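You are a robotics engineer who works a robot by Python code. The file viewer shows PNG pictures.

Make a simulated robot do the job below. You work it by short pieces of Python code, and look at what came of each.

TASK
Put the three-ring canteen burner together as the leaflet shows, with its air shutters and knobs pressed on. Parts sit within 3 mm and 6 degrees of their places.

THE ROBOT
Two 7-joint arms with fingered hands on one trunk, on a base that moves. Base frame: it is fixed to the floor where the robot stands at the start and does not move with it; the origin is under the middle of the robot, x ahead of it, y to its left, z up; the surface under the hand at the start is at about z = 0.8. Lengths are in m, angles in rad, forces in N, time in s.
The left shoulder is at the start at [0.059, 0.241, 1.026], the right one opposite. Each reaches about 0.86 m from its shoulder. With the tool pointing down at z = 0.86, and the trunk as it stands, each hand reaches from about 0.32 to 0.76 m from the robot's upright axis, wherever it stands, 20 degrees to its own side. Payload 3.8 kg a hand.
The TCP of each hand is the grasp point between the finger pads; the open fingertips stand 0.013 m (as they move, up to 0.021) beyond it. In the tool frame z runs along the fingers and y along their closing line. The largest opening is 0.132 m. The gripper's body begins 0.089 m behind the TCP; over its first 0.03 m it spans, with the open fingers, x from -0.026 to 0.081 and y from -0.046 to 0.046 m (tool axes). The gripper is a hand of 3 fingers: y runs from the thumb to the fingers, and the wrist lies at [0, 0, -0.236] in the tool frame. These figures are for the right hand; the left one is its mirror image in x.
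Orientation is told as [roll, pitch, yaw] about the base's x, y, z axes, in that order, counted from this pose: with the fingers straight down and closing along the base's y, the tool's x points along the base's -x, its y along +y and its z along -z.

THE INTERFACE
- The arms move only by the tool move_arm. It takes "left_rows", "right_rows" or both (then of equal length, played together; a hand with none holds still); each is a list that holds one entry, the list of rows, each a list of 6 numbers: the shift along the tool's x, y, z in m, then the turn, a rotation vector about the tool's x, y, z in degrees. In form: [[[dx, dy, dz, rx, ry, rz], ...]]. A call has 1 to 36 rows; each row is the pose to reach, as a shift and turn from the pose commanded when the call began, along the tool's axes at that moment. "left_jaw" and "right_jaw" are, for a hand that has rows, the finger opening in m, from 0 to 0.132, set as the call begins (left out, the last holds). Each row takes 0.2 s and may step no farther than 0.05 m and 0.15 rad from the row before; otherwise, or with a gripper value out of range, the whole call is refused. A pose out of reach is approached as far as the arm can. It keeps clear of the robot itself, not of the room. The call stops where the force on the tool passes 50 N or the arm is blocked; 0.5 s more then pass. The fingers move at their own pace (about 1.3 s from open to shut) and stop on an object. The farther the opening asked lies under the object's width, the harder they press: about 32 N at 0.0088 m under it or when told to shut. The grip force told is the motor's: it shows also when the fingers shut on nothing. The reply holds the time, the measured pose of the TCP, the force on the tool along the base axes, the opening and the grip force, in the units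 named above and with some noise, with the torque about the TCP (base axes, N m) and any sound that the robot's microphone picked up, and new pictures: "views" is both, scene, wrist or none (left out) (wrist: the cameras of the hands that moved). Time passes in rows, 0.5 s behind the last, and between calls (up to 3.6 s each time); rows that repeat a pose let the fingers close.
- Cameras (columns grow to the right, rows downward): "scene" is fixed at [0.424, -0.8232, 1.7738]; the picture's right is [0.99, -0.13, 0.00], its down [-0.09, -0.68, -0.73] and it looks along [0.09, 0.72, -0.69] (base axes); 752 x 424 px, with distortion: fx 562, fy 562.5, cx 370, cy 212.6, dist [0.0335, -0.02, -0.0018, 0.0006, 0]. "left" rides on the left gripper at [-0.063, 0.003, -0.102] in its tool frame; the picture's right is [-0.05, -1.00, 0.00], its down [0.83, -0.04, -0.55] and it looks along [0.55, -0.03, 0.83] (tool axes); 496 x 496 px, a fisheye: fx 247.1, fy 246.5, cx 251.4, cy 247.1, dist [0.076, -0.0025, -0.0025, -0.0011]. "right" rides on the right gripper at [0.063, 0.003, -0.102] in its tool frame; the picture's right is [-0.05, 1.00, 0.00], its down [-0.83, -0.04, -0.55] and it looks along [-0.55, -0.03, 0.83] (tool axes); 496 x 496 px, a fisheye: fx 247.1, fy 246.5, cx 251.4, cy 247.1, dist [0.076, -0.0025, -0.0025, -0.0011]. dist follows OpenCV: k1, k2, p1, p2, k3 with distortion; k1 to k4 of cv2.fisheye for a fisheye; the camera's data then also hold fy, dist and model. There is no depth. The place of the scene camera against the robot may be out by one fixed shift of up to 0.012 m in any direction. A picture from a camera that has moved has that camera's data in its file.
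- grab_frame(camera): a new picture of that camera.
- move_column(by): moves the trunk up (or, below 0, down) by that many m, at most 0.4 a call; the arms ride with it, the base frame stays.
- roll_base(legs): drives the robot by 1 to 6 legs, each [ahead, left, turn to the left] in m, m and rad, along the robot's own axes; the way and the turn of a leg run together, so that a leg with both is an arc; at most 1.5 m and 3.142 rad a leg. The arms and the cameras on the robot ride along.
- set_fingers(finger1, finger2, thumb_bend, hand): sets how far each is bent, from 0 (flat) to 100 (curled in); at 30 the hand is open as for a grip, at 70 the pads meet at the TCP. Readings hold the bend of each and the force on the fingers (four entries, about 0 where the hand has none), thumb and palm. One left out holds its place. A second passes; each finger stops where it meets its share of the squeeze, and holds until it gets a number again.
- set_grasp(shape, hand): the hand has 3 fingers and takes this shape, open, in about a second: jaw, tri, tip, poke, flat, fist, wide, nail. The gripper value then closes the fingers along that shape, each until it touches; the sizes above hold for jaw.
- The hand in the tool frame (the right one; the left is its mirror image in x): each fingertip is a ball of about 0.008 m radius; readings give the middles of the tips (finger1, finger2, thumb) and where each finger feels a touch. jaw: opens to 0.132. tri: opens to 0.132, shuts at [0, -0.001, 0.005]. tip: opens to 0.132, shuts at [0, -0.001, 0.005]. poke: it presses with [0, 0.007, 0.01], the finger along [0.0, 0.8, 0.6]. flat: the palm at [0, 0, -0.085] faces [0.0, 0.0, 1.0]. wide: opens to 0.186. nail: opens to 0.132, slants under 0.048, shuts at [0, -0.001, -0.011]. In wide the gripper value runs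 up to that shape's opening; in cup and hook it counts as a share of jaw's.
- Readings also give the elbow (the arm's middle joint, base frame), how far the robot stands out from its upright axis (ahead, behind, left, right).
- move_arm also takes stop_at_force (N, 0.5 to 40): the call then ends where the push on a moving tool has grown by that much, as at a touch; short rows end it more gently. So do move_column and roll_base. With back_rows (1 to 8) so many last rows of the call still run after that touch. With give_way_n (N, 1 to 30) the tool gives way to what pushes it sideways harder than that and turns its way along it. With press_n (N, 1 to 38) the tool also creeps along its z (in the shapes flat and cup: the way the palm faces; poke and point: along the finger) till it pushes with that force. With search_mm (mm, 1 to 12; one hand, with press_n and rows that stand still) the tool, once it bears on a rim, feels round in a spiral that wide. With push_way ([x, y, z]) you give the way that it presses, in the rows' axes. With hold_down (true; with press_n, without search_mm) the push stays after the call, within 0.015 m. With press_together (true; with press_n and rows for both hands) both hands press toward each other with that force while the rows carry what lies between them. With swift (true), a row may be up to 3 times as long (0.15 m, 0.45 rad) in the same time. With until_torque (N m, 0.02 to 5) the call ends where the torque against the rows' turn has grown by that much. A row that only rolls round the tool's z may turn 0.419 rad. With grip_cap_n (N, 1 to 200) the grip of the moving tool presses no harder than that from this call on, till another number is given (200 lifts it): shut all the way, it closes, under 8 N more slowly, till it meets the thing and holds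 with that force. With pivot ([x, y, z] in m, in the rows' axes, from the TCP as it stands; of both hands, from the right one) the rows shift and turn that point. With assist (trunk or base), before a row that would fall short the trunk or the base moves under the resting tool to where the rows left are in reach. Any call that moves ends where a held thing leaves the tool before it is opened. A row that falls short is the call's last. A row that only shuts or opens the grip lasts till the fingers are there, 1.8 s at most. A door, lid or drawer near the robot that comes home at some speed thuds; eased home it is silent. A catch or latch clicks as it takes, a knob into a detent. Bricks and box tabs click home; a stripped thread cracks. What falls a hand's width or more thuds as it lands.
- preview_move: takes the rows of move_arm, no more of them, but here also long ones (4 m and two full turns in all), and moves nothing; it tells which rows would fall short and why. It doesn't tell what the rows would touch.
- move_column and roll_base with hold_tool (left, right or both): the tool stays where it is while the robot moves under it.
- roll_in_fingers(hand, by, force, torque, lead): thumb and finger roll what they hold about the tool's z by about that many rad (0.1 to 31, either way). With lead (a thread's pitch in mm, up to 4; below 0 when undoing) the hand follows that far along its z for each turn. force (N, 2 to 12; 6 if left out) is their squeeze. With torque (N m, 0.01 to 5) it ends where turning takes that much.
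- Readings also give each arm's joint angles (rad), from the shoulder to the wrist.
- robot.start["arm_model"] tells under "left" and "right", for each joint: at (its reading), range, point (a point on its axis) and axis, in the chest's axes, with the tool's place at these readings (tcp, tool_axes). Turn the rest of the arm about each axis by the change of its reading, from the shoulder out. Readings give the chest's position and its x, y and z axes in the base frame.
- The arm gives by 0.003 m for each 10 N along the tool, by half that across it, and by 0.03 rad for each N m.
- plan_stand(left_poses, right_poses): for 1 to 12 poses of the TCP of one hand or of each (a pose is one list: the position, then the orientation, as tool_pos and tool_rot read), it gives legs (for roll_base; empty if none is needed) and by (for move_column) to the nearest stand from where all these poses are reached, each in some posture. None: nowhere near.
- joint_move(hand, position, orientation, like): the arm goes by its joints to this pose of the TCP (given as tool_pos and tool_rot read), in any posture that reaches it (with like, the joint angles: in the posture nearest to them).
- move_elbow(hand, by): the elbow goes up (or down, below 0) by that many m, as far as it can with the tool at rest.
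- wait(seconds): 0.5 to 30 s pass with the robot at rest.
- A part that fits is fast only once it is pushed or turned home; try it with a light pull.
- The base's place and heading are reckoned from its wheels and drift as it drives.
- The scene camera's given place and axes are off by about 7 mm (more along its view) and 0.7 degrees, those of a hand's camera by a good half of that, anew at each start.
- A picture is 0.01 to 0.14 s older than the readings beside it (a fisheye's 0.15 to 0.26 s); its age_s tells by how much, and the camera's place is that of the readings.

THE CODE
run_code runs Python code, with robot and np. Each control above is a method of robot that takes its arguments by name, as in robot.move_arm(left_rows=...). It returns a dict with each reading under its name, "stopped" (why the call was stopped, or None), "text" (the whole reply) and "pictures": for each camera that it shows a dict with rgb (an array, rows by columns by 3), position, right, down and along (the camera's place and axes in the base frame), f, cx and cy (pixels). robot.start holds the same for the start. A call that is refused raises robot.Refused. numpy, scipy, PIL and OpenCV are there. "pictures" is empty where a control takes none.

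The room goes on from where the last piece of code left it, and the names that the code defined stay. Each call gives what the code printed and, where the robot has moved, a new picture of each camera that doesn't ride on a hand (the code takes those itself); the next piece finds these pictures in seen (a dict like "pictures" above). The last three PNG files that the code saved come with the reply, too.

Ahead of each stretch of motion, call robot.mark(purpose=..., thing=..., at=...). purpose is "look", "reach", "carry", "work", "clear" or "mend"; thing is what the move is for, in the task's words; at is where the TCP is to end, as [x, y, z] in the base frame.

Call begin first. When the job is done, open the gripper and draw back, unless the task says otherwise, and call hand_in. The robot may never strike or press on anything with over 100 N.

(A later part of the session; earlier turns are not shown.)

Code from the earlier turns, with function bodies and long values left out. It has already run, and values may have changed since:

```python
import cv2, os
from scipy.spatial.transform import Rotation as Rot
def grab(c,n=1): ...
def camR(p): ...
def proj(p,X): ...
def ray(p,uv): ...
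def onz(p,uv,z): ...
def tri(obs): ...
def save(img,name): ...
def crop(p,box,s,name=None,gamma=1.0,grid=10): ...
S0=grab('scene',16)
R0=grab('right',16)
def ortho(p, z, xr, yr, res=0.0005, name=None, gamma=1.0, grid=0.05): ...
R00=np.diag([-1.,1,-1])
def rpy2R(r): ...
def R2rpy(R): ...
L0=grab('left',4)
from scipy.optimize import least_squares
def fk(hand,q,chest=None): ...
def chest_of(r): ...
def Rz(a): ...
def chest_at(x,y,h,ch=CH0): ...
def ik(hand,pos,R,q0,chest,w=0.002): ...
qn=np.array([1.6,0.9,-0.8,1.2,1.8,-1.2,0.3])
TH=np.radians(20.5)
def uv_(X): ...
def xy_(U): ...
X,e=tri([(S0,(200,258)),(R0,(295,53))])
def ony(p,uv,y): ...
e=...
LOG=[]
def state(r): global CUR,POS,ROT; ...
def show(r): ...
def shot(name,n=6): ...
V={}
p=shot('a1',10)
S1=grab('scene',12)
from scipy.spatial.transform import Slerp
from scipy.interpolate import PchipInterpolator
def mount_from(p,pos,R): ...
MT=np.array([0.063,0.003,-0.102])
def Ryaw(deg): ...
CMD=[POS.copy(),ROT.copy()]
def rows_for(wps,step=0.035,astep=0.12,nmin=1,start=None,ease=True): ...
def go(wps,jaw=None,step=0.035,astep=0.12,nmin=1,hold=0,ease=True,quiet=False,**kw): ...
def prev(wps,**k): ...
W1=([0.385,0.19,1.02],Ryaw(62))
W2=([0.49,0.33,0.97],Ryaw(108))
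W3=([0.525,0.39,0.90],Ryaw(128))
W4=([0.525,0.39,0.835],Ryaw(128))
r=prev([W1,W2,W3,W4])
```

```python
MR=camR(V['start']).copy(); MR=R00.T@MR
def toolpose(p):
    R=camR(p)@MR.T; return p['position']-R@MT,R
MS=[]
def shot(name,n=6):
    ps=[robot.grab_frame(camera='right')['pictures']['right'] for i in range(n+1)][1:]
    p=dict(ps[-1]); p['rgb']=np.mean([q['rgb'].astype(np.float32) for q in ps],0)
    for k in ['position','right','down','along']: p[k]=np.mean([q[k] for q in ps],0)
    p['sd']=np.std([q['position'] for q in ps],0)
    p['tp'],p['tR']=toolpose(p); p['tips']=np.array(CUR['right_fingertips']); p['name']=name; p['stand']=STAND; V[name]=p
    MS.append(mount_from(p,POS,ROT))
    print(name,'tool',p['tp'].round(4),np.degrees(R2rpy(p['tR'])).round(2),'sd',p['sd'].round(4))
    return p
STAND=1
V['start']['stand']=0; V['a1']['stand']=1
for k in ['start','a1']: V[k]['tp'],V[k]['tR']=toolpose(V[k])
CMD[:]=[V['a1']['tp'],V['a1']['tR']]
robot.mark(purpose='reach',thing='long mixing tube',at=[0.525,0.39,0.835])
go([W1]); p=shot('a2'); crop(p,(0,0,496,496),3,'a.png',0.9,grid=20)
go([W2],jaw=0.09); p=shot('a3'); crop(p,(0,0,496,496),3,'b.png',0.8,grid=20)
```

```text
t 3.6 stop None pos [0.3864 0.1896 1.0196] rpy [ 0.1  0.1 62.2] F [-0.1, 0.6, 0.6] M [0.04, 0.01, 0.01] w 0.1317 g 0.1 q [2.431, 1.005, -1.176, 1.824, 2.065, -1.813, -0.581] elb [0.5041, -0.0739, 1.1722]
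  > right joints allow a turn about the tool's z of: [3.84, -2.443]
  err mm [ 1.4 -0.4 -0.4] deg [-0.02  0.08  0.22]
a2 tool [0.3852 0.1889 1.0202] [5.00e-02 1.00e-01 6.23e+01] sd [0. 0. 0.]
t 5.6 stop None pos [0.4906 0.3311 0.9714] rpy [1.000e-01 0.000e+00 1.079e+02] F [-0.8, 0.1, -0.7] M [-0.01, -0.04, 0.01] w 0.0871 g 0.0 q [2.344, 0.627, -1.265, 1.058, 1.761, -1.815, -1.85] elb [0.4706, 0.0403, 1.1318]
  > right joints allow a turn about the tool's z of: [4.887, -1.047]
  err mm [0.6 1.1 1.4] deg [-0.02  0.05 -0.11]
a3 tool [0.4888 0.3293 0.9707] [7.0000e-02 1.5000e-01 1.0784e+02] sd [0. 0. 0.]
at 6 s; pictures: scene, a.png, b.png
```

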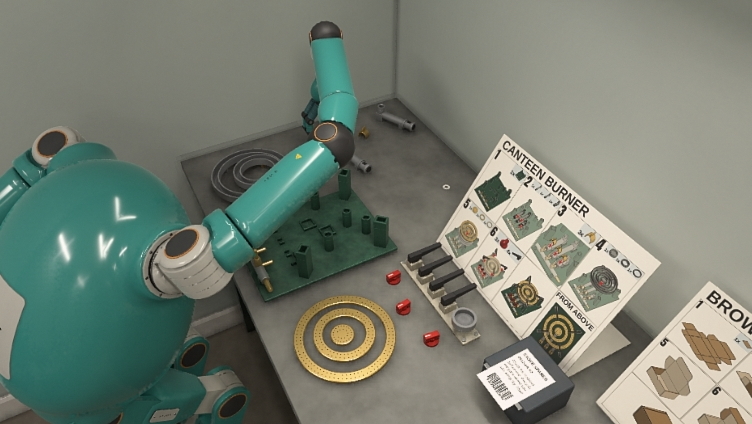

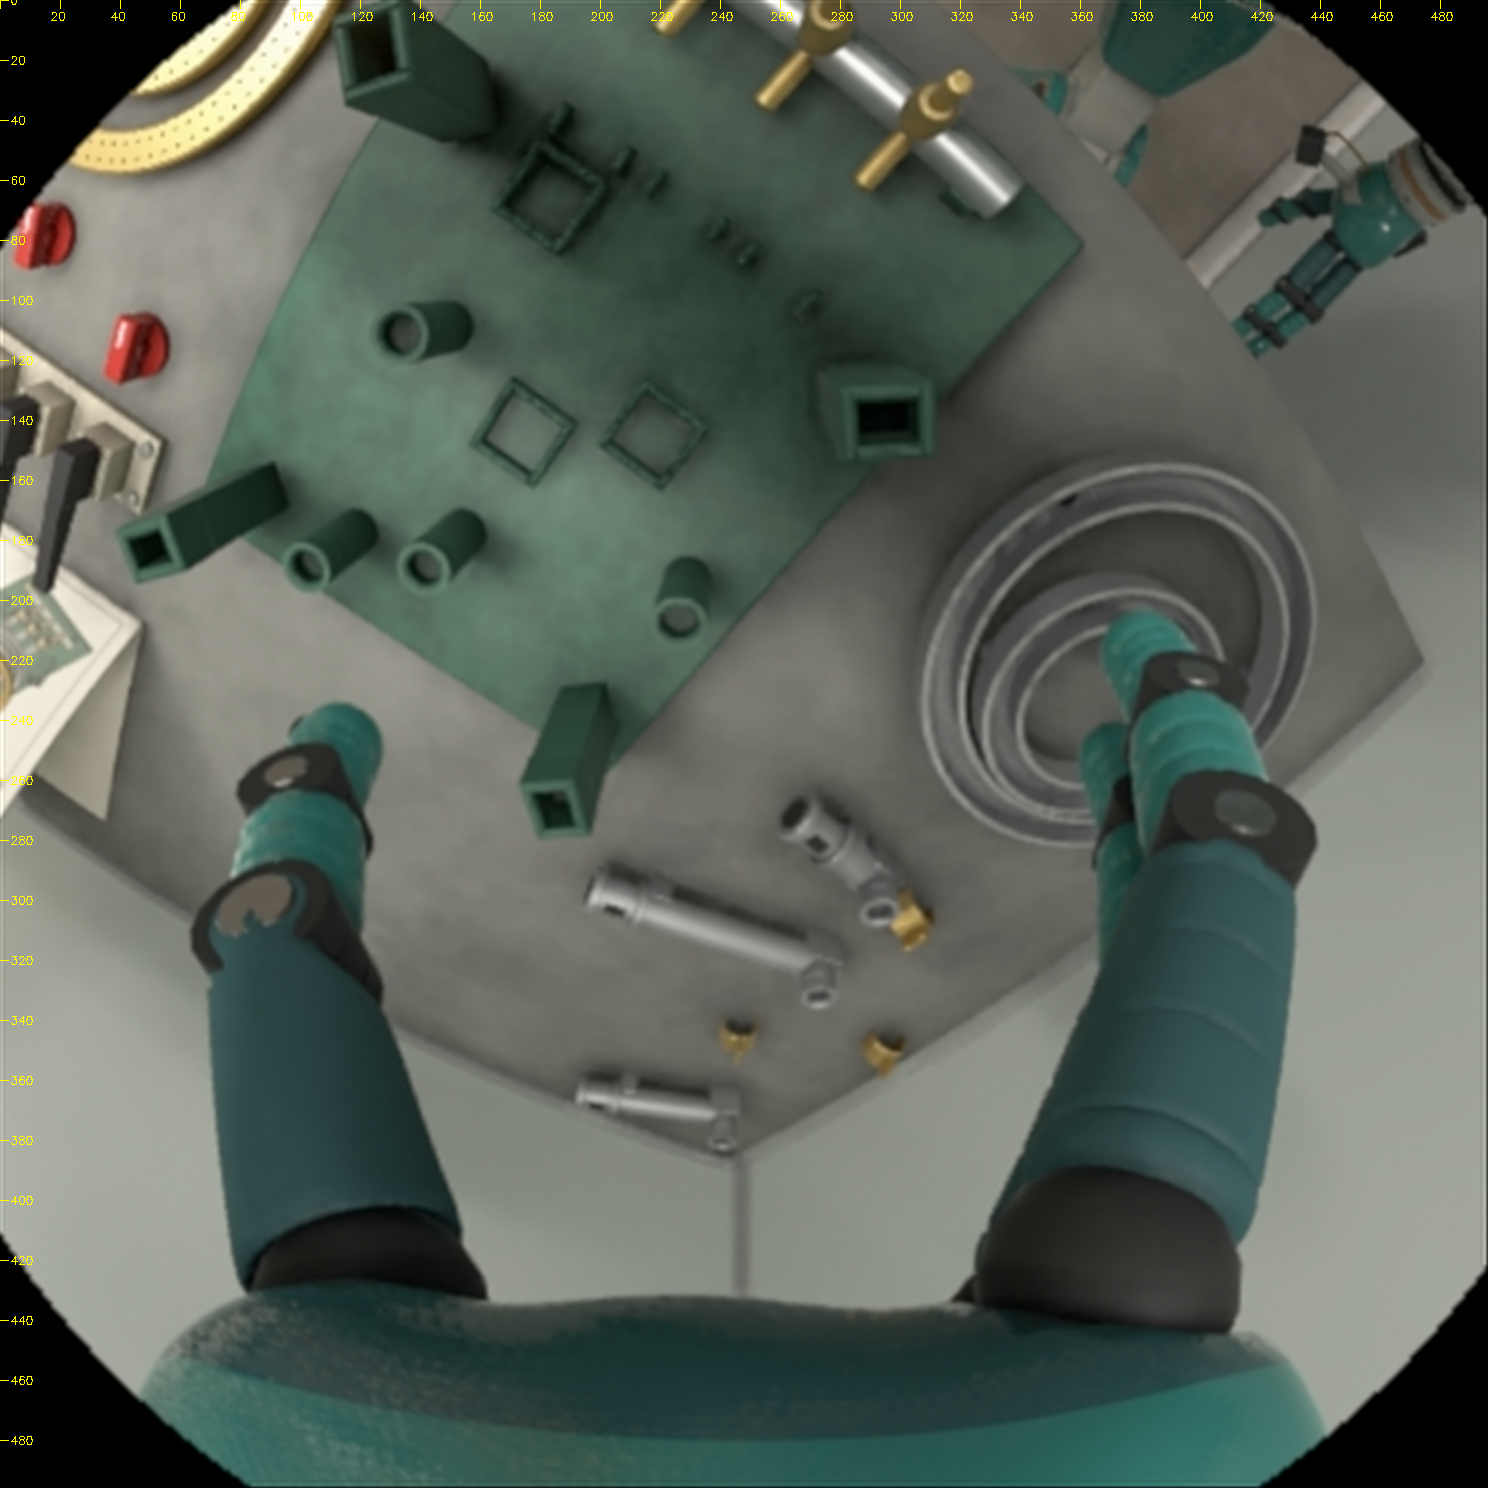

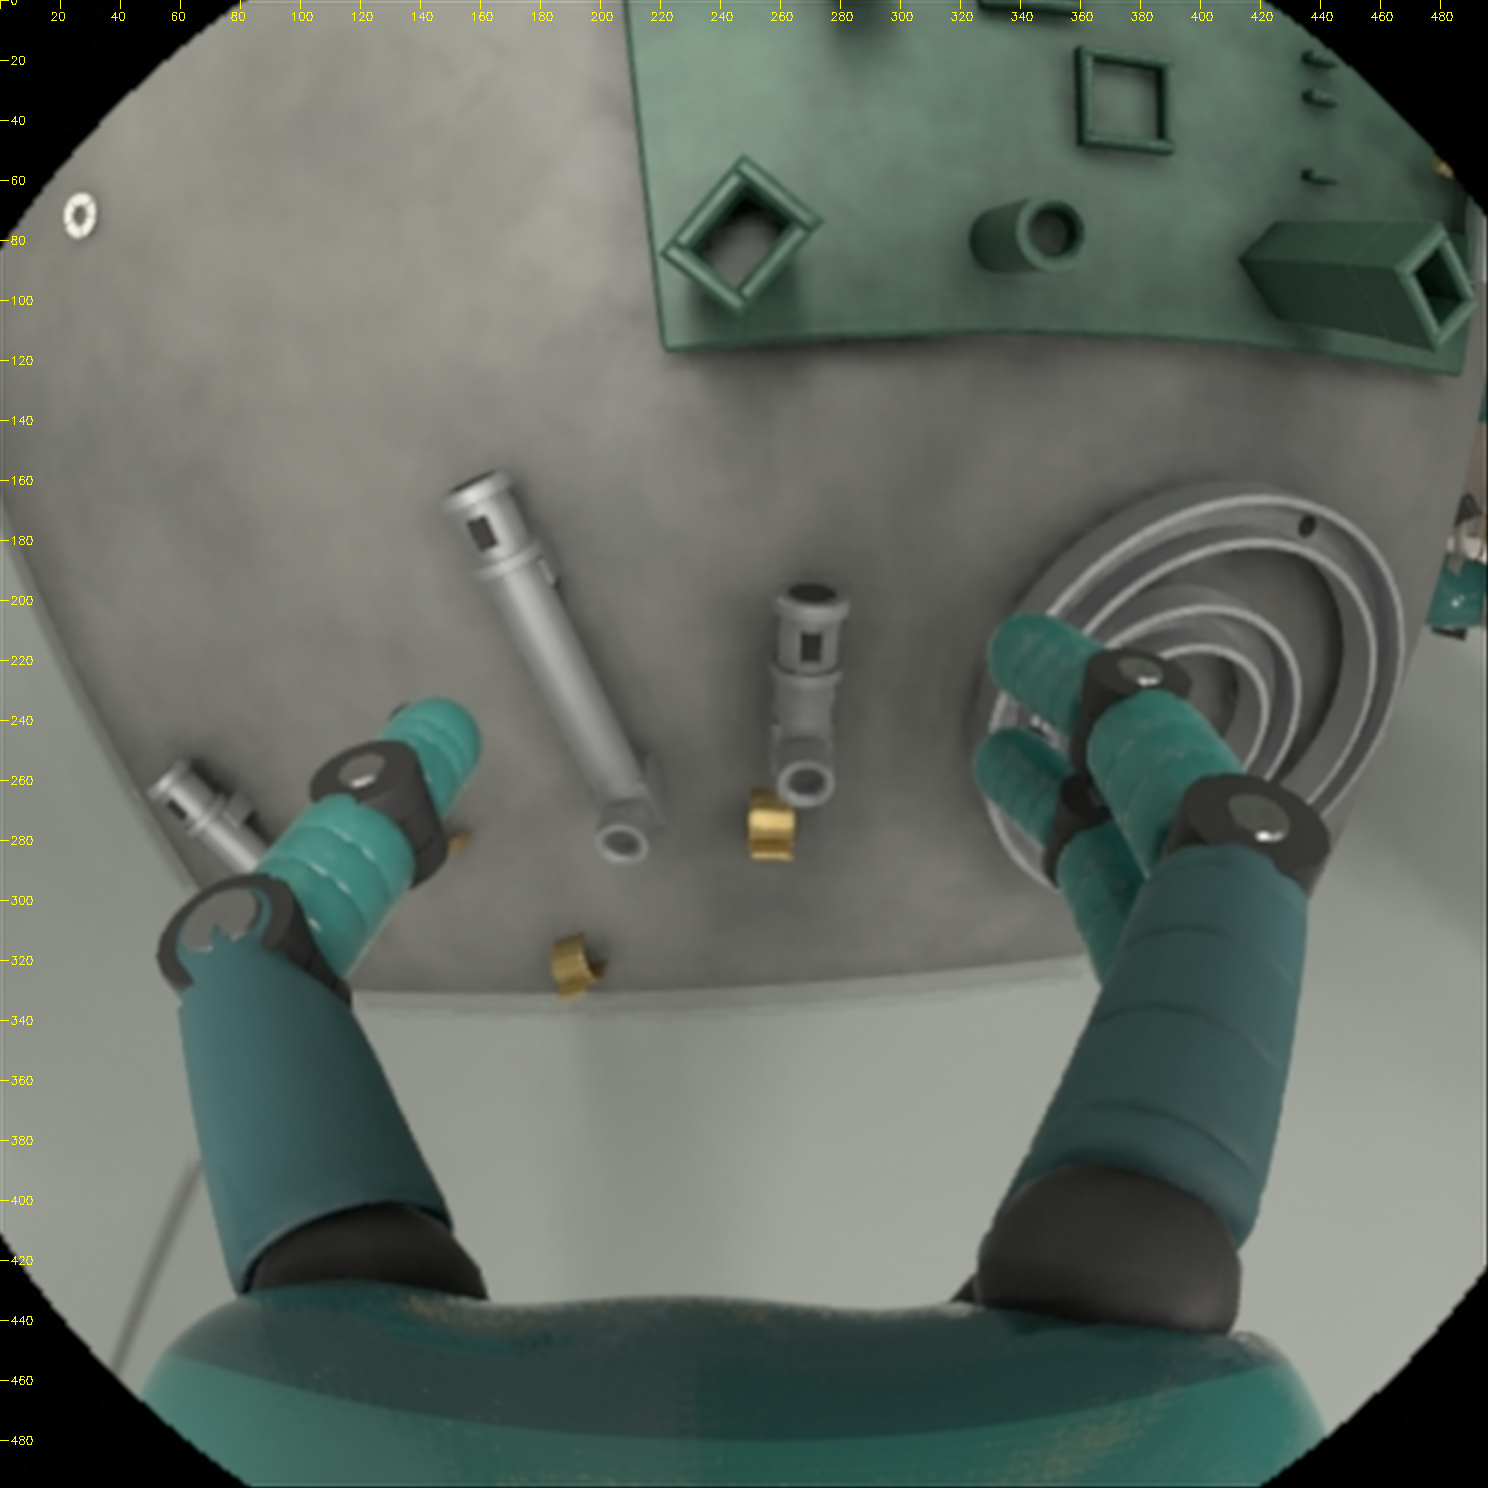

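```python
OBS={}  # landmark -> {view:uv}
def addobs(view,d,s=3.0,o=(0,0)):
    for k,uv in d.items(): OBS.setdefault(k,{})[view]=np.array(uv,float)/s+o
addobs('a1',dict(rN=(491,677),rFR=(500,820),rM=(572,797),rL=(739,768),sM=(595,685),sL=(675,654),sR=(535,543),washer=(577,1010),spS=(979,890),spL=(965,963),cNR=(416,297),cNL=(892,390),cFL=(751,861),pNR=(385,550),pNL=(793,628),pFL=(712,912),pFR=(402,853),tR=(515,370),tM=(620,387),tL=(726,408),cap=(189,470),hole=(973,567)))
addobs('a2',dict(rN=(404,333),rFR=(309,566),rM=(424,565),rL=(681,618),sM=(524,432),sL=(655,435),sR=(550,197),spS=(879,912),spL=(819,996),cNL=(1084,244),pNL=(887,417),pFL=(555,807),pFR=(149,548),tL=(959,80),hole=(1068,499)))
addobs('a3',dict(rL=(1051,234),sL=(1124,100),washer=(80,215),spS=(806,783),spL=(622,844),cNL=(1461,375),cFL=(667,351),pNL=(1438,285),pFL=(741,237),hole=(1307,526)))
addobs('start',dict(rN=(744,596),rFR=(794,734),sM=(818,546),sR=(704,437),spS=(1260,544),spL=(1272,625),cNR=(456,265),cNL=(968,88),pNR=(621,526),pNL=(1048,378),pFR=(719,815),tR=(680,271),tM=(791,233),tL=(899,198),cap=(278,571)),3.5,(120,70))
CAL=np.zeros(6)  # tool-frame translation, camera-frame rotvec
STANDS={0:np.zeros(3),1:np.zeros(3)}
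def cam(p,cal=None,st=None):
    cal=CAL if cal is None else cal
    q=dict(p); Rc=p['tR']@MR@Rot.from_rotvec(cal[3:]).as_matrix(); pos=p['tp']+p['tR']@(MT+cal[:3])
    if st is not None:
        Q=Rz(st[2]); Rc=Q@Rc; pos=Q@pos+[st[0],st[1],0]
    q['position']=pos; q['right'],q['down'],q['along']=Rc.T
    return q
def BA(verbose=True):
    global CAL,LM
    names=[k for k in OBS if len(OBS[k])>=2]
    X0=np.array([tri([(cam(V[v]),uv) for v,uv in OBS[k].items()])[0] for k in names])
    def f(x):
        cal=x[:6]; st=x[6:9]; X=x[9:].reshape(-1,3); res=[]
        cs={v:cam(V[v],cal,st if V[v]['stand']==0 else None) for v in V}
        for i,k in enumerate(names):
            for v,uv in OBS[k].items(): res+=list(proj(cs[v],X[i])-uv)
        return np.r_[res,cal[:3]/0.004*0.4,cal[3:]/0.007*0.4,st/[0.005,0.005,0.02]*0.4]
    s=least_squares(f,np.r_[CAL,0,0,0,X0.ravel()],loss='soft_l1',f_scale=0.6,x_scale=0.001)
    CAL=s.x[:6]; LM=dict(zip(names,s.x[9:].reshape(-1,3))); STANDS[0]=s.x[6:9]
    cov=np.linalg.inv(s.jac.T@s.jac)*0.4**2
    print('cal mm',(CAL[:3]*1000).round(2),'deg',np.degrees(CAL[3:]).round(2),'sd',(np.sqrt(np.diag(cov))[:3]*1000).round(2),np.degrees(np.sqrt(np.diag(cov))[3:6]).round(2),'st',s.x[6:9].round(4),'rms',np.sqrt(np.mean(s.fun[:-9]**2)))
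    if verbose:
        for k in names:
            print(k,LM[k].round(4),{v:(proj(cam(V[v],None,STANDS[0] if V[v]['stand']==0 else None),LM[k])-uv).round(1).tolist() for v,uv in OBS[k].items()})
BA()
```

```text
cal mm [5.45 4.37 0.03] deg [-0.18  0.57  0.15] sd [2.45 1.91 4.  ] [0.15 0.22 0.32] st [-0.0012 -0.002  -0.0045] rms 0.4454640300560704
rN [0.4548 0.0745 0.852 ] {'a1': [1.0, 0.4], 'a2': [-0.6, -0.2], 'start': [-0.1, -0.8]}
rFR [0.5518 0.1184 0.8505] {'a1': [1.1, 0.7], 'a2': [-0.3, -0.2], 'start': [-0.2, -0.4]}
rM [0.5073 0.1484 0.8509] {'a1': [0.5, 0.0], 'a2': [-0.2, -0.1]}
rL [0.4289 0.2202 0.8596] {'a1': [0.7, 0.5], 'a2': [-0.3, -0.5], 'a3': [0.0, 0.1]}
sM [0.4543 0.13   0.8089] {'a1': [0.2, -0.0], 'a2': [-0.2, -0.0], 'start': [0.1, -0.1]}
sL [0.4061 0.1599 0.8187] {'a1': [-0.1, 0.7], 'a2': [-0.2, -0.7], 'a3': [-0.0, 0.4]}
sR [0.3901 0.0588 0.8092] {'a1': [-0.1, -0.1], 'a2': [0.3, 0.0], 'start': [-0.1, 0.5]}
washer [0.7731 0.2624 0.8034] {'a1': [1.0, -0.5], 'a3': [-0.3, -0.2]}
spS [0.4371 0.4205 0.8481] {'a1': [0.0, 0.4], 'a2': [-1.1, -0.6], 'a3': [0.0, 0.2], 'start': [0.5, -0.5]}
spL [0.5001 0.4684 0.849 ] {'a1': [0.6, 0.2], 'a2': [-1.9, -0.4], 'a3': [0.1, 0.0], 'start': [0.3, -0.1]}
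cNR [ 0.3015 -0.059   0.8043] {'a1': [-0.1, 0.2], 'start': [-0.0, -0.2]}
cNL [0.2166 0.1751 0.8133] {'a1': [-0.3, -0.6], 'a2': [0.7, -0.1], 'a3': [-0.4, -0.2], 'start': [0.4, 0.7]}
cFL [0.523  0.2868 0.8134] {'a1': [-0.2, -0.0], 'a3': [0.0, 0.1]}
pNR [0.3935 0.0031 0.8904] {'a1': [-0.1, 0.3], 'start': [-0.0, -0.3]}
pNL [0.3279 0.1844 0.8936] {'a1': [-0.2, 0.3], 'a2': [0.7, -0.0], 'a3': [-0.2, -0.2], 'start': [0.0, -0.0]}
pFL [0.5069 0.2503 0.8947] {'a1': [0.7, 0.4], 'a2': [-0.5, -0.4], 'a3': [0.0, 0.1]}
pFR [0.5832 0.0702 0.8827] {'a1': [0.7, 0.4], 'a2': [0.2, -0.5], 'start': [-0.3, 1.1]}
tR [0.2915 0.0231 0.8846] {'a1': [0.1, -0.2], 'start': [0.0, 0.2]}
tM [0.2765 0.0652 0.8839] {'a1': [-0.0, 0.0], 'start': [-0.0, -0.0]}
tL [0.2613 0.1059 0.8868] {'a1': [-1.0, -0.2], 'a2': [0.6, 0.4], 'start': [-0.2, 0.3]}
cap [ 0.4612 -0.1656  0.7968] {'a1': [-0.0, 0.0], 'start': [-0.0, -0.0]}
hole [0.2677 0.268  0.8217] {'a1': [-0.6, -0.2], 'a2': [-0.2, -0.1], 'a3': [0.1, 1.1]}
at 6 s; pictures: none, as the robot has not moved
```

```python
def patch(c,X,R,half,res,gamma=0.8,norm=False):
    # plane patch through X; image up = R[:,0], left = R[:,1]
    n=int(round(half/res)); a=np.arange(n,-n-1,-1)*res
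    B,A=np.meshgrid(a,a)
    P=np.asarray(X)+A[...,None]*R[:,0]+B[...,None]*R[:,1]
    uv=proj(c,P).astype(np.float32)
    o=cv2.remap(c['rgb'].astype(np.float32),uv[...,0],uv[...,1],cv2.INTER_CUBIC)
    o=np.clip(o,0,255)
    if norm:
        lo,hi=np.percentile(o,[0.5,99.8]); o=np.clip((o-lo)/(hi-lo+1e-6),0,1)*255
    return np.ascontiguousarray((255*(o/255)**gamma).astype(np.uint8))
def camv(v): return cam(V[v],None,STANDS[0] if V[v]['stand']==0 else None)
def sheet(keys,views,half=0.022,res=0.0002,name='a.png'):
    rows=[]
    for v in views:
        row=[]
        for k in keys:
            o=patch(camv(v),LM[k],Rz(np.radians(20)),half,res,norm=True); n=o.shape[0]//2
            cv2.drawMarker(o,(n,n),(255,0,0),0,9,1); cv2.putText(o,k+' '+v,(3,12),0,0.45,(255,255,0),1); row.append(o)
        rows.append(np.hstack(row))
    save(np.vstack(rows),name)
sheet(['rN','rFR','rM','rL','sM','sL','sR'],['start','a1','a2','a3'],name='a.png')
sheet(['pNR','pNL','pFL','pFR','spS','spL','tL'],['start','a1','a2','a3'],name='b.png')
crop(V['a3'],(130,140,320,345),7,'c.png',0.8)
```

```text
at 6 s; pictures: a.png, b.png, c.png
```

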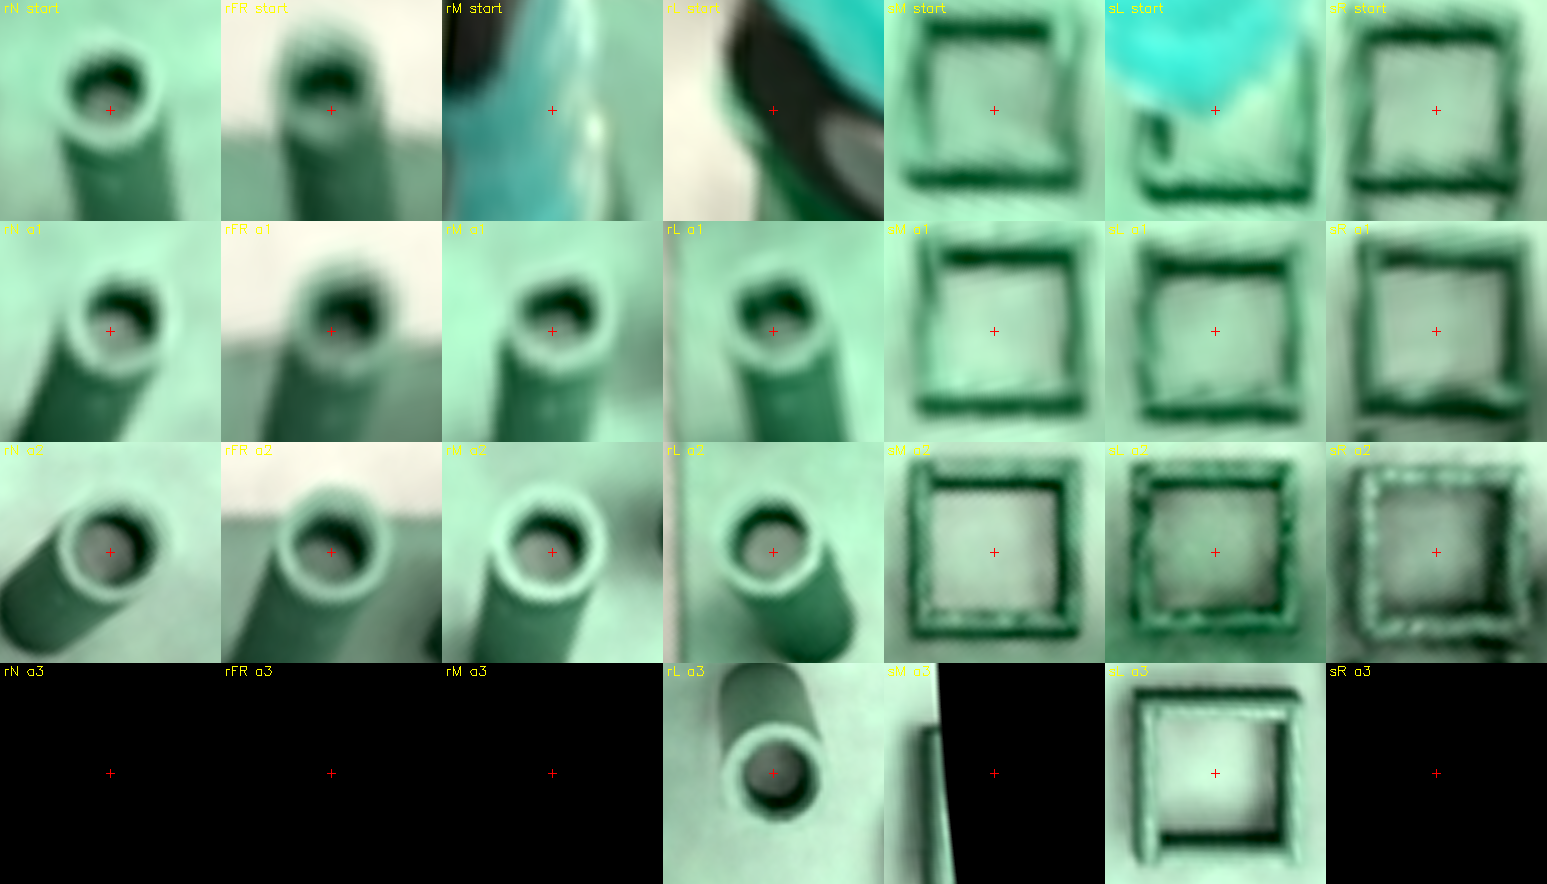

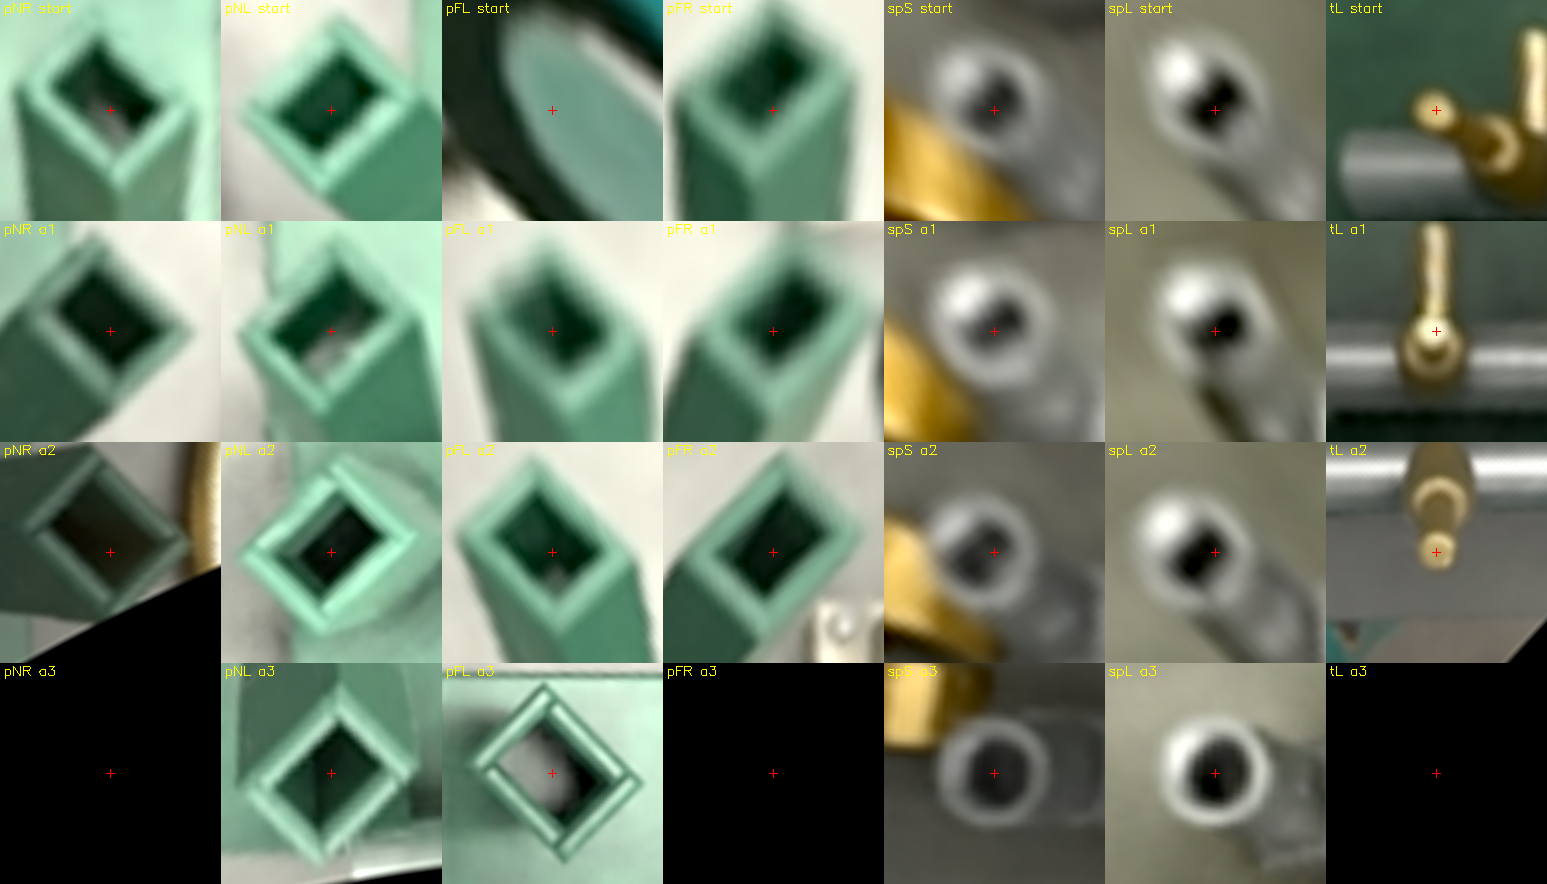

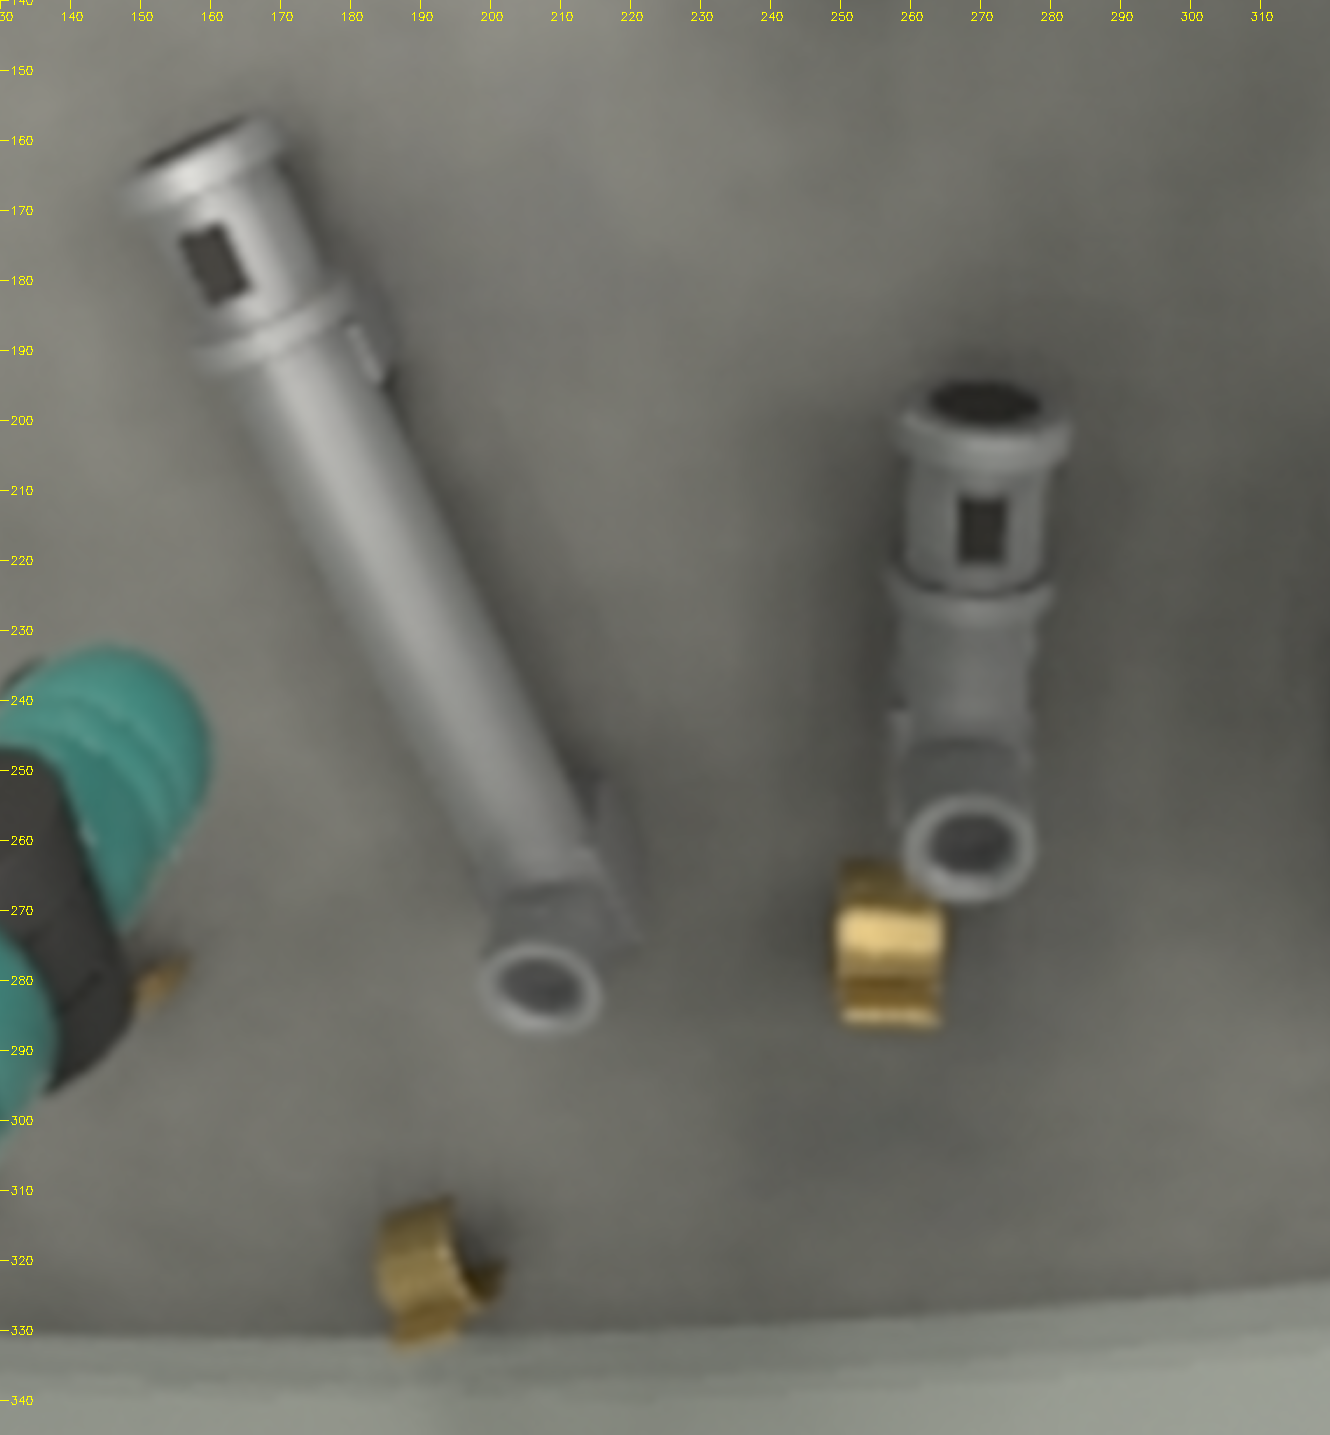

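```python
from scipy.ndimage import map_coordinates, gaussian_filter
def gray(c,w=(0.2,0.7,0.1)):
    return (c['rgb'].astype(np.float32)@np.array(w,np.float32))
def circ(r,n=24,sgn=1):
    t=np.arange(n)*2*np.pi/n; d=np.stack([np.cos(t),np.sin(t),0*t],1); return d*r,d*sgn
def rect(a,b,n=5,sgn=1,f=0.7):
    P=[];N=[]; t=np.linspace(-f,f,n)
    for s in (1,-1):
        P+=[[s*a,b*k,0] for k in t]; N+=[[s*sgn,0,0]]*n
        P+=[[a*k,s*b,0] for k in t]; N+=[[0,s*sgn,0]]*n
    return np.array(P),np.array(N,float)
def edge_search(c,G,P,N,rng=2.5,minstr=3.0,sign=-1,tang=None):
    # P 3d points, N 3d outward normals; returns image point, image normal, strength
    uv=proj(c,P)
    T=np.cross(N,[0,0,1.]) if tang is None else tang
    t=proj(c,P+T*1e-4)-uv; t/=np.linalg.norm(t,axis=1,keepdims=True)+1e-12
    n=np.stack([-t[:,1],t[:,0]],1); n*=np.sign(np.sum((proj(c,P+N*1e-4)-uv)*n,1))[:,None]
    s=np.arange(-rng-0.5,rng+0.501,0.1); prof=0
    for k in (-0.7,0,0.7):
        q=uv[:,None]+n[:,None]*s[None,:,None]+t[:,None]*k
        prof=prof+map_coordinates(G,[q[...,1],q[...,0]],order=3,mode='nearest',prefilter=False)/3
    g=(prof[:,10:]-prof[:,:-10]); ss=s[5:-5]
    g=np.abs(g) if sign==0 else g*sign
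    i=np.argmax(g*np.exp(-0.5*(ss/(rng*1.2))**2),1)
    # climb to the true local max
    ar=np.arange(len(i))
    for it in range(8):
        up=g[ar,np.minimum(i+1,len(ss)-1)]>g[ar,i]; dn=g[ar,np.maximum(i-1,0)]>g[ar,i]; i=i+up*1-(dn&~up)*1
    st=g[ar,i]; ok=(i>0)&(i<len(ss)-1)&(st>minstr)&(uv>2).all(1)&(uv<493).all(1)&(np.hypot(uv[:,0]-251,uv[:,1]-247)<300)
    return uv+n*ss[i][:,None],n,st,ok
from scipy.ndimage import spline_filter
def prepG(c,w=(0.2,0.7,0.1)): return spline_filter(gray(c,w),3)
PL=dict(sM=(0,0),sL=(-0.035,0.045),sR=(-0.085,-0.045),rN=(-0.019,-0.052),rM=(0.056,0),rFR=(0.087,-0.044),rL=(0.007,0.0935),pNR=(-0.098,-0.098),pNL=(-0.098,0.098),pFL=(0.098,0.098),pFR=(0.098,-0.098))
PD=dict(zs=0.005,zr=0.047,zp=0.082,si=0.013,so=0.016,ri=0.007,ro=0.010,pa=0.0095,pb=0.0075,pw=0.003,e0=-0.21,e1=0.12,e2=0.122)
def plate_edges(k,PL,PD):
    if k=='edge':
        t=np.linspace(0.03,0.97,25); P=[];N=[]
        for x in t:
            a=PD['e0']+(PD['e1']-PD['e0'])*x; b=PD['e2']*(2*x-1)
            P+=[[a,PD['e2'],0],[a,-PD['e2'],0],[PD['e0'],b,0],[PD['e1'],b,0]]; N+=[[0,1,0],[0,-1,0],[-1,0,0],[1,0,0]]
        return np.array(P),np.array(N,float)
    c=np.array([*PL[k],PD['z'+k[0]]])
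    if k[0]=='s': a=rect(PD['si'],PD['si'],6,-1); b=rect(PD['so'],PD['so'],6); Q=np.eye(3)
    if k[0]=='r': a=circ(PD['ri'],20,-1); b=circ(PD['ro'],20); Q=np.eye(3)
    if k[0]=='p':
        a=rect(PD['pa'],PD['pb'],5,-1); b=rect(PD['pa']+PD['pw'],PD['pb']+PD['pw'],5); Q=Rz(np.radians(45 if PL[k][0]*PL[k][1]>0 else -45))
    return np.vstack([a[0],b[0]])@Q.T+c,np.vstack([a[1],b[1]])@Q.T
def overlay(c,Ps,box,s,name,gamma=0.8,col=(255,0,0)):
    o=crop(c,box,s,None,gamma,grid=20)
    cols=[(255,0,0),(255,255,0),(0,255,255),(255,0,255)]
    if not isinstance(Ps,list): Ps=[Ps]
    for j,P in enumerate(Ps):
        for u in (proj(c,P)-box[:2])*s:
            if np.isfinite(u).all() and abs(u).max()<5000: cv2.circle(o,(int(round(u[0]*4)),int(round(u[1]*4))),5,cols[j%4],-1,cv2.LINE_AA,2)
    if name: save(o,name)
    return o
PP=np.array([0.4515,0.1305,0.812,np.radians(19.7)])
def p2w(P,PP_=None):
    PP_=PP if PP_ is None else PP_
    return np.asarray(P,float)@Rz(PP_[3]).T+PP_[:3]
# better picks from the sheets: offsets in patch px (right, down)
def refine_obs(v,d,res=0.0002):
    Q=Rz(np.radians(20))
    for k,(dx,dy) in d.items():
        OBS[k][v]=proj(camv(v),LM[k]-Q[:,1]*dx*res-Q[:,0]*dy*res)
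refine_obs('start',dict(rN=(-1,-13),rFR=(-1,-20),sM=(-3,-16),sR=(0,-12),pNR=(-2,-9),pNL=(-2,-3),pFR=(-3,-24),spS=(-6,-14),spL=(-8,-13)))
refine_obs('a1',dict(rN=(7,-10),rFR=(14,-14),rM=(6,-12),rL=(0,-11),sM=(7,-12),sL=(3,-4),sR=(8,-8),pNR=(1,-6),pNL=(-1,-6),pFL=(5,-12),pFR=(14,-14),spS=(-4,-10),spL=(-3,-10)))
refine_obs('a2',dict(rN=(1,-5),rFR=(2,-6),rM=(-2,-7),rL=(-2,-8),sM=(3,-10),sL=(0,-9),sR=(8,-1),pNL=(-2,-5),pFL=(-5,-8),pFR=(0,-5),spS=(-12,-2),spL=(-20,-3)))
refine_obs('a3',dict(rL=(0,0),sL=(5,8),pNL=(3,8),pFL=(4,-1),spS=(-2,-2),spL=(-2,-2)))
BA()
```

```text
cal mm [6.56 4.33 0.09] deg [-0.02  0.38  0.18] sd [2.44 1.72 4.  ] [0.14 0.21 0.32] st [-0.0003 -0.0031 -0.0051] rms 0.34869015482667703
rN [0.4555 0.0722 0.8521] {'a1': [0.4, 0.1], 'a2': [-0.2, -0.1], 'start': [-0.1, -0.0]}
rFR [0.5526 0.1156 0.8512] {'a1': [0.9, 0.2], 'a2': [-0.3, -0.2], 'start': [-0.1, -0.1]}
rM [0.5099 0.1468 0.8484] {'a1': [0.6, 0.0], 'a2': [-0.3, -0.1]}
rL [0.4299 0.2189 0.8594] {'a1': [0.2, 0.2], 'a2': [0.1, -0.1], 'a3': [-0.0, -0.1]}
sM [0.4557 0.1277 0.8092] {'a1': [0.3, 0.3], 'a2': [0.1, -0.2], 'start': [-0.3, 0.2]}
sL [0.4066 0.1578 0.8202] {'a1': [0.0, 1.0], 'a2': [0.3, -0.5], 'a3': [-0.1, -0.0]}
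sR [0.3899 0.0558 0.8117] {'a1': [-0.0, 0.2], 'a2': [0.1, -0.0], 'start': [-0.1, 0.0]}
washer [0.7814 0.2603 0.797 ] {'a1': [0.4, -0.3], 'a3': [-0.2, -0.1]}
spS [0.4384 0.4204 0.8465] {'a1': [0.2, 0.1], 'a2': [-0.9, -0.1], 'a3': [0.1, -0.0], 'start': [0.4, -0.4]}
spL [0.5018 0.4688 0.8471] {'a1': [0.4, 0.2], 'a2': [-1.3, -0.3], 'a3': [0.1, 0.0], 'start': [0.4, -0.2]}
cNR [ 0.3    -0.0615  0.8042] {'a1': [-0.1, 0.2], 'start': [-0.0, -0.3]}
cNL [0.2157 0.1736 0.811 ] {'a1': [-0.3, -0.4], 'a2': [0.6, -0.0], 'a3': [-0.3, -0.1], 'start': [0.2, 0.6]}
cFL [0.5245 0.2855 0.8094] {'a1': [-0.2, -0.0], 'a3': [0.0, 0.1]}
pNR [0.3932 0.0014 0.891 ] {'a1': [-0.0, 0.1], 'start': [-0.0, -0.1]}
pNL [0.3281 0.1828 0.8937] {'a1': [-0.2, 0.2], 'a2': [0.2, -0.7], 'a3': [-0.3, 0.1], 'start': [0.4, 0.4]}
pFL [0.5082 0.2483 0.8948] {'a1': [0.4, 0.4], 'a2': [-0.8, -0.4], 'a3': [0.1, 0.2]}
pFR [0.5833 0.068  0.8837] {'a1': [1.0, 0.2], 'a2': [-0.3, -0.1], 'start': [-0.2, -0.2]}
tR [0.2905 0.021  0.8839] {'a1': [0.0, -0.1], 'start': [0.0, 0.1]}
tM [0.2756 0.0632 0.8829] {'a1': [-0.1, 0.1], 'start': [-0.0, -0.2]}
tL [0.2605 0.104  0.8856] {'a1': [-1.0, -0.1], 'a2': [0.6, 0.3], 'start': [-0.2, 0.1]}
cap [ 0.4591 -0.1683  0.7973] {'a1': [0.0, -0.1], 'start': [0.0, 0.1]}
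hole [0.2671 0.267  0.819 ] {'a1': [-0.5, -0.1], 'a2': [-0.2, -0.1], 'a3': [0.1, 1.0]}
at 6 s; pictures: none, as the robot has not moved
```

```python
DV={v:np.zeros(6) for v in V}   # per-view world shift, world rotvec (about camera)
def camd(v,cal=None,dv=None):
    q=cam(V[v],cal); d=DV.get(v,np.zeros(6)) if dv is None else dv
    Rc=Rot.from_rotvec(d[3:]).as_matrix()@np.array([q['right'],q['down'],q['along']]).T
    q['position']=q['position']+d[:3]; q['right'],q['down'],q['along']=Rc.T
    return q
VIS={'start':['rN','rFR','sM','sR','pNR','pNL','pFR','edge'],'a1':list(PL)+['edge'],'a2':[k for k in PL if k!='pNR']+['edge'],'a3':['rL','sL','pNL','pFL','edge']}
GG={v:prepG(V[v]) for v in V}
def fit_points():
    # points only, shared heights
    global CAL,PP
    keys=list(PL); vs=list(VIS)
    def unpack(x):
        pl={k:x[10+2*i:12+2*i] for i,k in enumerate(keys)}; o=10+2*len(keys)
        pd=dict(PD); pd.update(zs=x[o],zr=x[o+1],zp=x[o+2],e0=x[o+3],e1=x[o+4],e2=x[o+5]); o+=6
        return x[:6],x[6:10],pl,pd,{v:x[o+6*i:o+6*i+6] for i,v in enumerate(vs)}
    def f(x):
        cal,pp,pl,pd,dv=unpack(x); res=[]
        for v in vs:
            c=camd(v,cal,dv[v])
            for k in keys:
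                if v in OBS[k]: res+=list(proj(c,p2w([*pl[k],pd['z'+k[0]]],pp))-OBS[k][v])
            for k,P in dict(cNR=(pd['e0'],-pd['e2'],0),cNL=(pd['e0'],pd['e2'],0),cFL=(pd['e1'],pd['e2'],0)).items():
                if v in OBS[k]: res+=list(proj(c,p2w(P,pp))-OBS[k][v])
            m=3 if v=='start' else 1
            res+=list(dv[v][:3]/0.001/m*0.3)+list(dv[v][3:]/0.004/m*0.3)
        res+=list(cal[:3]/0.004*0.3)+list(cal[3:]/0.007*0.3)+list(pl['sM']*1e4)+[(pd['zs']-0.005)*300]
        return np.array(res)
    x0=np.r_[CAL,PP,np.ravel([PL[k] for k in keys]),[PD[k] for k in ['zs','zr','zp','e0','e1','e2']],np.ravel([DV[v] for v in vs])]
    s=least_squares(f,x0,x_scale=0.001)
    CAL,PP,pl,pd,dv=unpack(s.x); PL.update(pl); PD.update(pd); DV.update(dv)
    print('rms',np.sqrt(np.mean(s.fun**2)))
def report():
    print('cal',(CAL[:3]*1000).round(2),np.degrees(CAL[3:]).round(2),'PP',PP[:3].round(4),np.degrees(PP[3]).round(2))
    for k in PL: print(k,(np.array(PL[k])*1000).round(1),'r %.1f ang %.1f'%(np.hypot(*PL[k])*1000,np.degrees(np.arctan2(PL[k][1],PL[k][0]))))
    print({k:round(float(v)*1000,1) for k,v in PD.items()})
    for v in DV: print(v,(DV[v][:3]*1000).round(1),np.degrees(DV[v][3:]).round(2))
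fit_points(); report()
def fit_edges(iters=3,rng=2.0):
    global CAL,PP
    keys=list(PL); vs=list(VIS); dk=list(PD)
    def unpack(x):
        pl={k:x[10+2*i:12+2*i] for i,k in enumerate(keys)}; o=10+2*len(keys)
        pd={k:x[o+i] for i,k in enumerate(dk)}; o+=len(dk)
        return x[:6],x[6:10],pl,pd,{v:x[o+6*i:o+6*i+6] for i,v in enumerate(vs)}
    for it in range(iters):
        M={}
        for v in vs:
            c=camd(v); L=[]
            for k in VIS[v]:
                P,N=plate_edges(k,PL,PD); Pw=p2w(P); Nw=N@Rz(PP[3]).T
                facing=np.sum((c['position']-Pw)*Nw,1)/np.linalg.norm(c['position']-Pw,axis=1)
                if k=='edge':
                    G=spline_filter((V[v]['rgb'][...,1]-V[v]['rgb'][...,0])/(V[v]['rgb'][...,1]+5)*150,3)
                    q,n,st,ok=edge_search(c,G,Pw,Nw,rng,4); ok&=facing<0
                else:
                    q,n,st,ok=edge_search(c,GG[v],Pw,Nw,rng,5); ok&=facing>0.08
                L.append((q,n,ok))
            M[v]=[np.concatenate([l[i] for l in L]) for i in range(3)]
        def f(x):
            cal,pp,pl,pd,dv=unpack(x); res=[]; E={k:p2w(plate_edges(k,pl,pd)[0],pp) for k in keys+['edge']}; pr=[]
            for v in vs:
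                q,n,ok=M[v]; P=np.vstack([E[k] for k in VIS[v]])
                res.append(np.sum((proj(camd(v,cal,dv[v]),P[ok])-q[ok])*n[ok],1)*0.6)
                m=3 if V[v]['stand']!=1 else 1
                pr+=list(dv[v][:3]/0.001/m*0.3)+list(dv[v][3:]/0.004/m*0.3)
            pr+=list(cal[:3]/0.004*0.3)+list(cal[3:]/0.007*0.3)+list(pl['sM']*1e4)+[(pd[k]-PD[k])*30 for k in dk]
            r=np.concatenate(res); r=np.sign(r)*np.sqrt(2*0.09*(np.sqrt(1+r*r/0.09)-1))
            return np.r_[r,pr]
        x0=np.r_[CAL,PP,np.ravel([PL[k] for k in keys]),[PD[k] for k in dk],np.ravel([DV[v] for v in vs])]
        s=least_squares(f,x0,x_scale=0.001,max_nfev=12)
        CAL,PP,pl,pd,dv=unpack(s.x); PL.update(pl); PD.update(pd); DV.update(dv)
        print('rms',np.sqrt(np.mean(s.fun**2))/0.6,len(s.fun))
fit_edges(); report()
def plate_pts(): return p2w(np.vstack([plate_edges(k,PL,PD)[0] for k in list(PL)+['edge']]))
overlay(camd('a2'),plate_pts(),(30,0,370,290),4.5,'a.png'); overlay(camd('a3'),plate_pts(),(200,0,496,140),5,'b.png');
```

```text
rms 0.2077149873080385
cal [4.45 3.77 0.03] [ 0.08  0.33 -0.08] PP [0.453  0.1282 0.812 ] 20.15
sM [ 0. -0.] r 0.0 ang -90.0
sL [-31.8  43.8] r 54.1 ang 126.0
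sR [-83.5 -44.7] r 94.7 ang -151.8
rN [-18.  -51.3] r 54.4 ang -109.4
rM [54.5 -0.5] r 54.5 ang -0.5
rFR [ 84.9 -43.7] r 95.5 ang -27.2
rL [11.1 93.6] r 94.2 ang 83.2
pNR [-97.1 -96.5] r 136.9 ang -135.2
pNL [-96.7  94.6] r 135.3 ang 135.6
pFL [94.8 94.8] r 134.0 ang 45.0
pFR [ 94.5 -96.3] r 134.9 ang -45.5
{'zs': 7.1, 'zr': 47.4, 'zp': 82.3, 'si': 13.0, 'so': 16.0, 'ri': 7.0, 'ro': 10.0, 'pa': 9.5, 'pb': 7.5, 'pw': 3.0, 'e0': -204.9, 'e1': 122.4, 'e2': 123.7}
start [ 0.6 -1.3 -1.8] [ 0.2  -0.33  0.02]
a1 [ 0.4  0.5 -0.4] [ 0.   -0.11  0.31]
a2 [-1.1 -0.3  0.6] [-0.02  0.03 -0.31]
a3 [ 0.6 -0.   0.1] [-0.14  0.05  0.07]
rms 0.3114721953638319 833
rms 0.3185422772647078 843
rms 0.33217254388228523 848
cal [3.93 1.96 0.01] [0.21 0.33 0.14] PP [0.4534 0.1271 0.8108] 19.92
sM [-0.  0.] r 0.0 ang 90.7
sL [-31.2  44.3] r 54.2 ang 125.2
sR [-83.2 -43.6] r 93.9 ang -152.4
rN [-17.7 -51.5] r 54.5 ang -109.0
rM [54.5  0. ] r 54.5 ang 0.0
rFR [ 84.4 -43.5] r 94.9 ang -27.2
rL [12.1 93.2] r 94.0 ang 82.6
pNR [-96.  -96.1] r 135.8 ang -134.9
pNL [-95.8  94.8] r 134.8 ang 135.3
pFL [95.6 94.9] r 134.7 ang 44.8
pFR [ 95.1 -96.1] r 135.2 ang -45.3
{'zs': 7.1, 'zr': 48.6, 'zp': 82.4, 'si': 14.7, 'so': 14.6, 'ri': 7.8, 'ro': 10.1, 'pa': 10.5, 'pb': 7.7, 'pw': 2.9, 'e0': -205.3, 'e1': 125.4, 'e2': 125.1}
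start [ 1.4  0.5 -1.3] [ 0.01 -0.28 -0.01]
a1 [-0.   0.2 -0.3] [ 0.26 -0.22  0.32]
a2 [-0.4 -0.4  0.6] [ 0.04  0.04 -0.32]
a3 [ 0.3  0.1 -0.2] [-0.41 -0.16  0.02]
at 6 s; pictures: a.png, b.png
```

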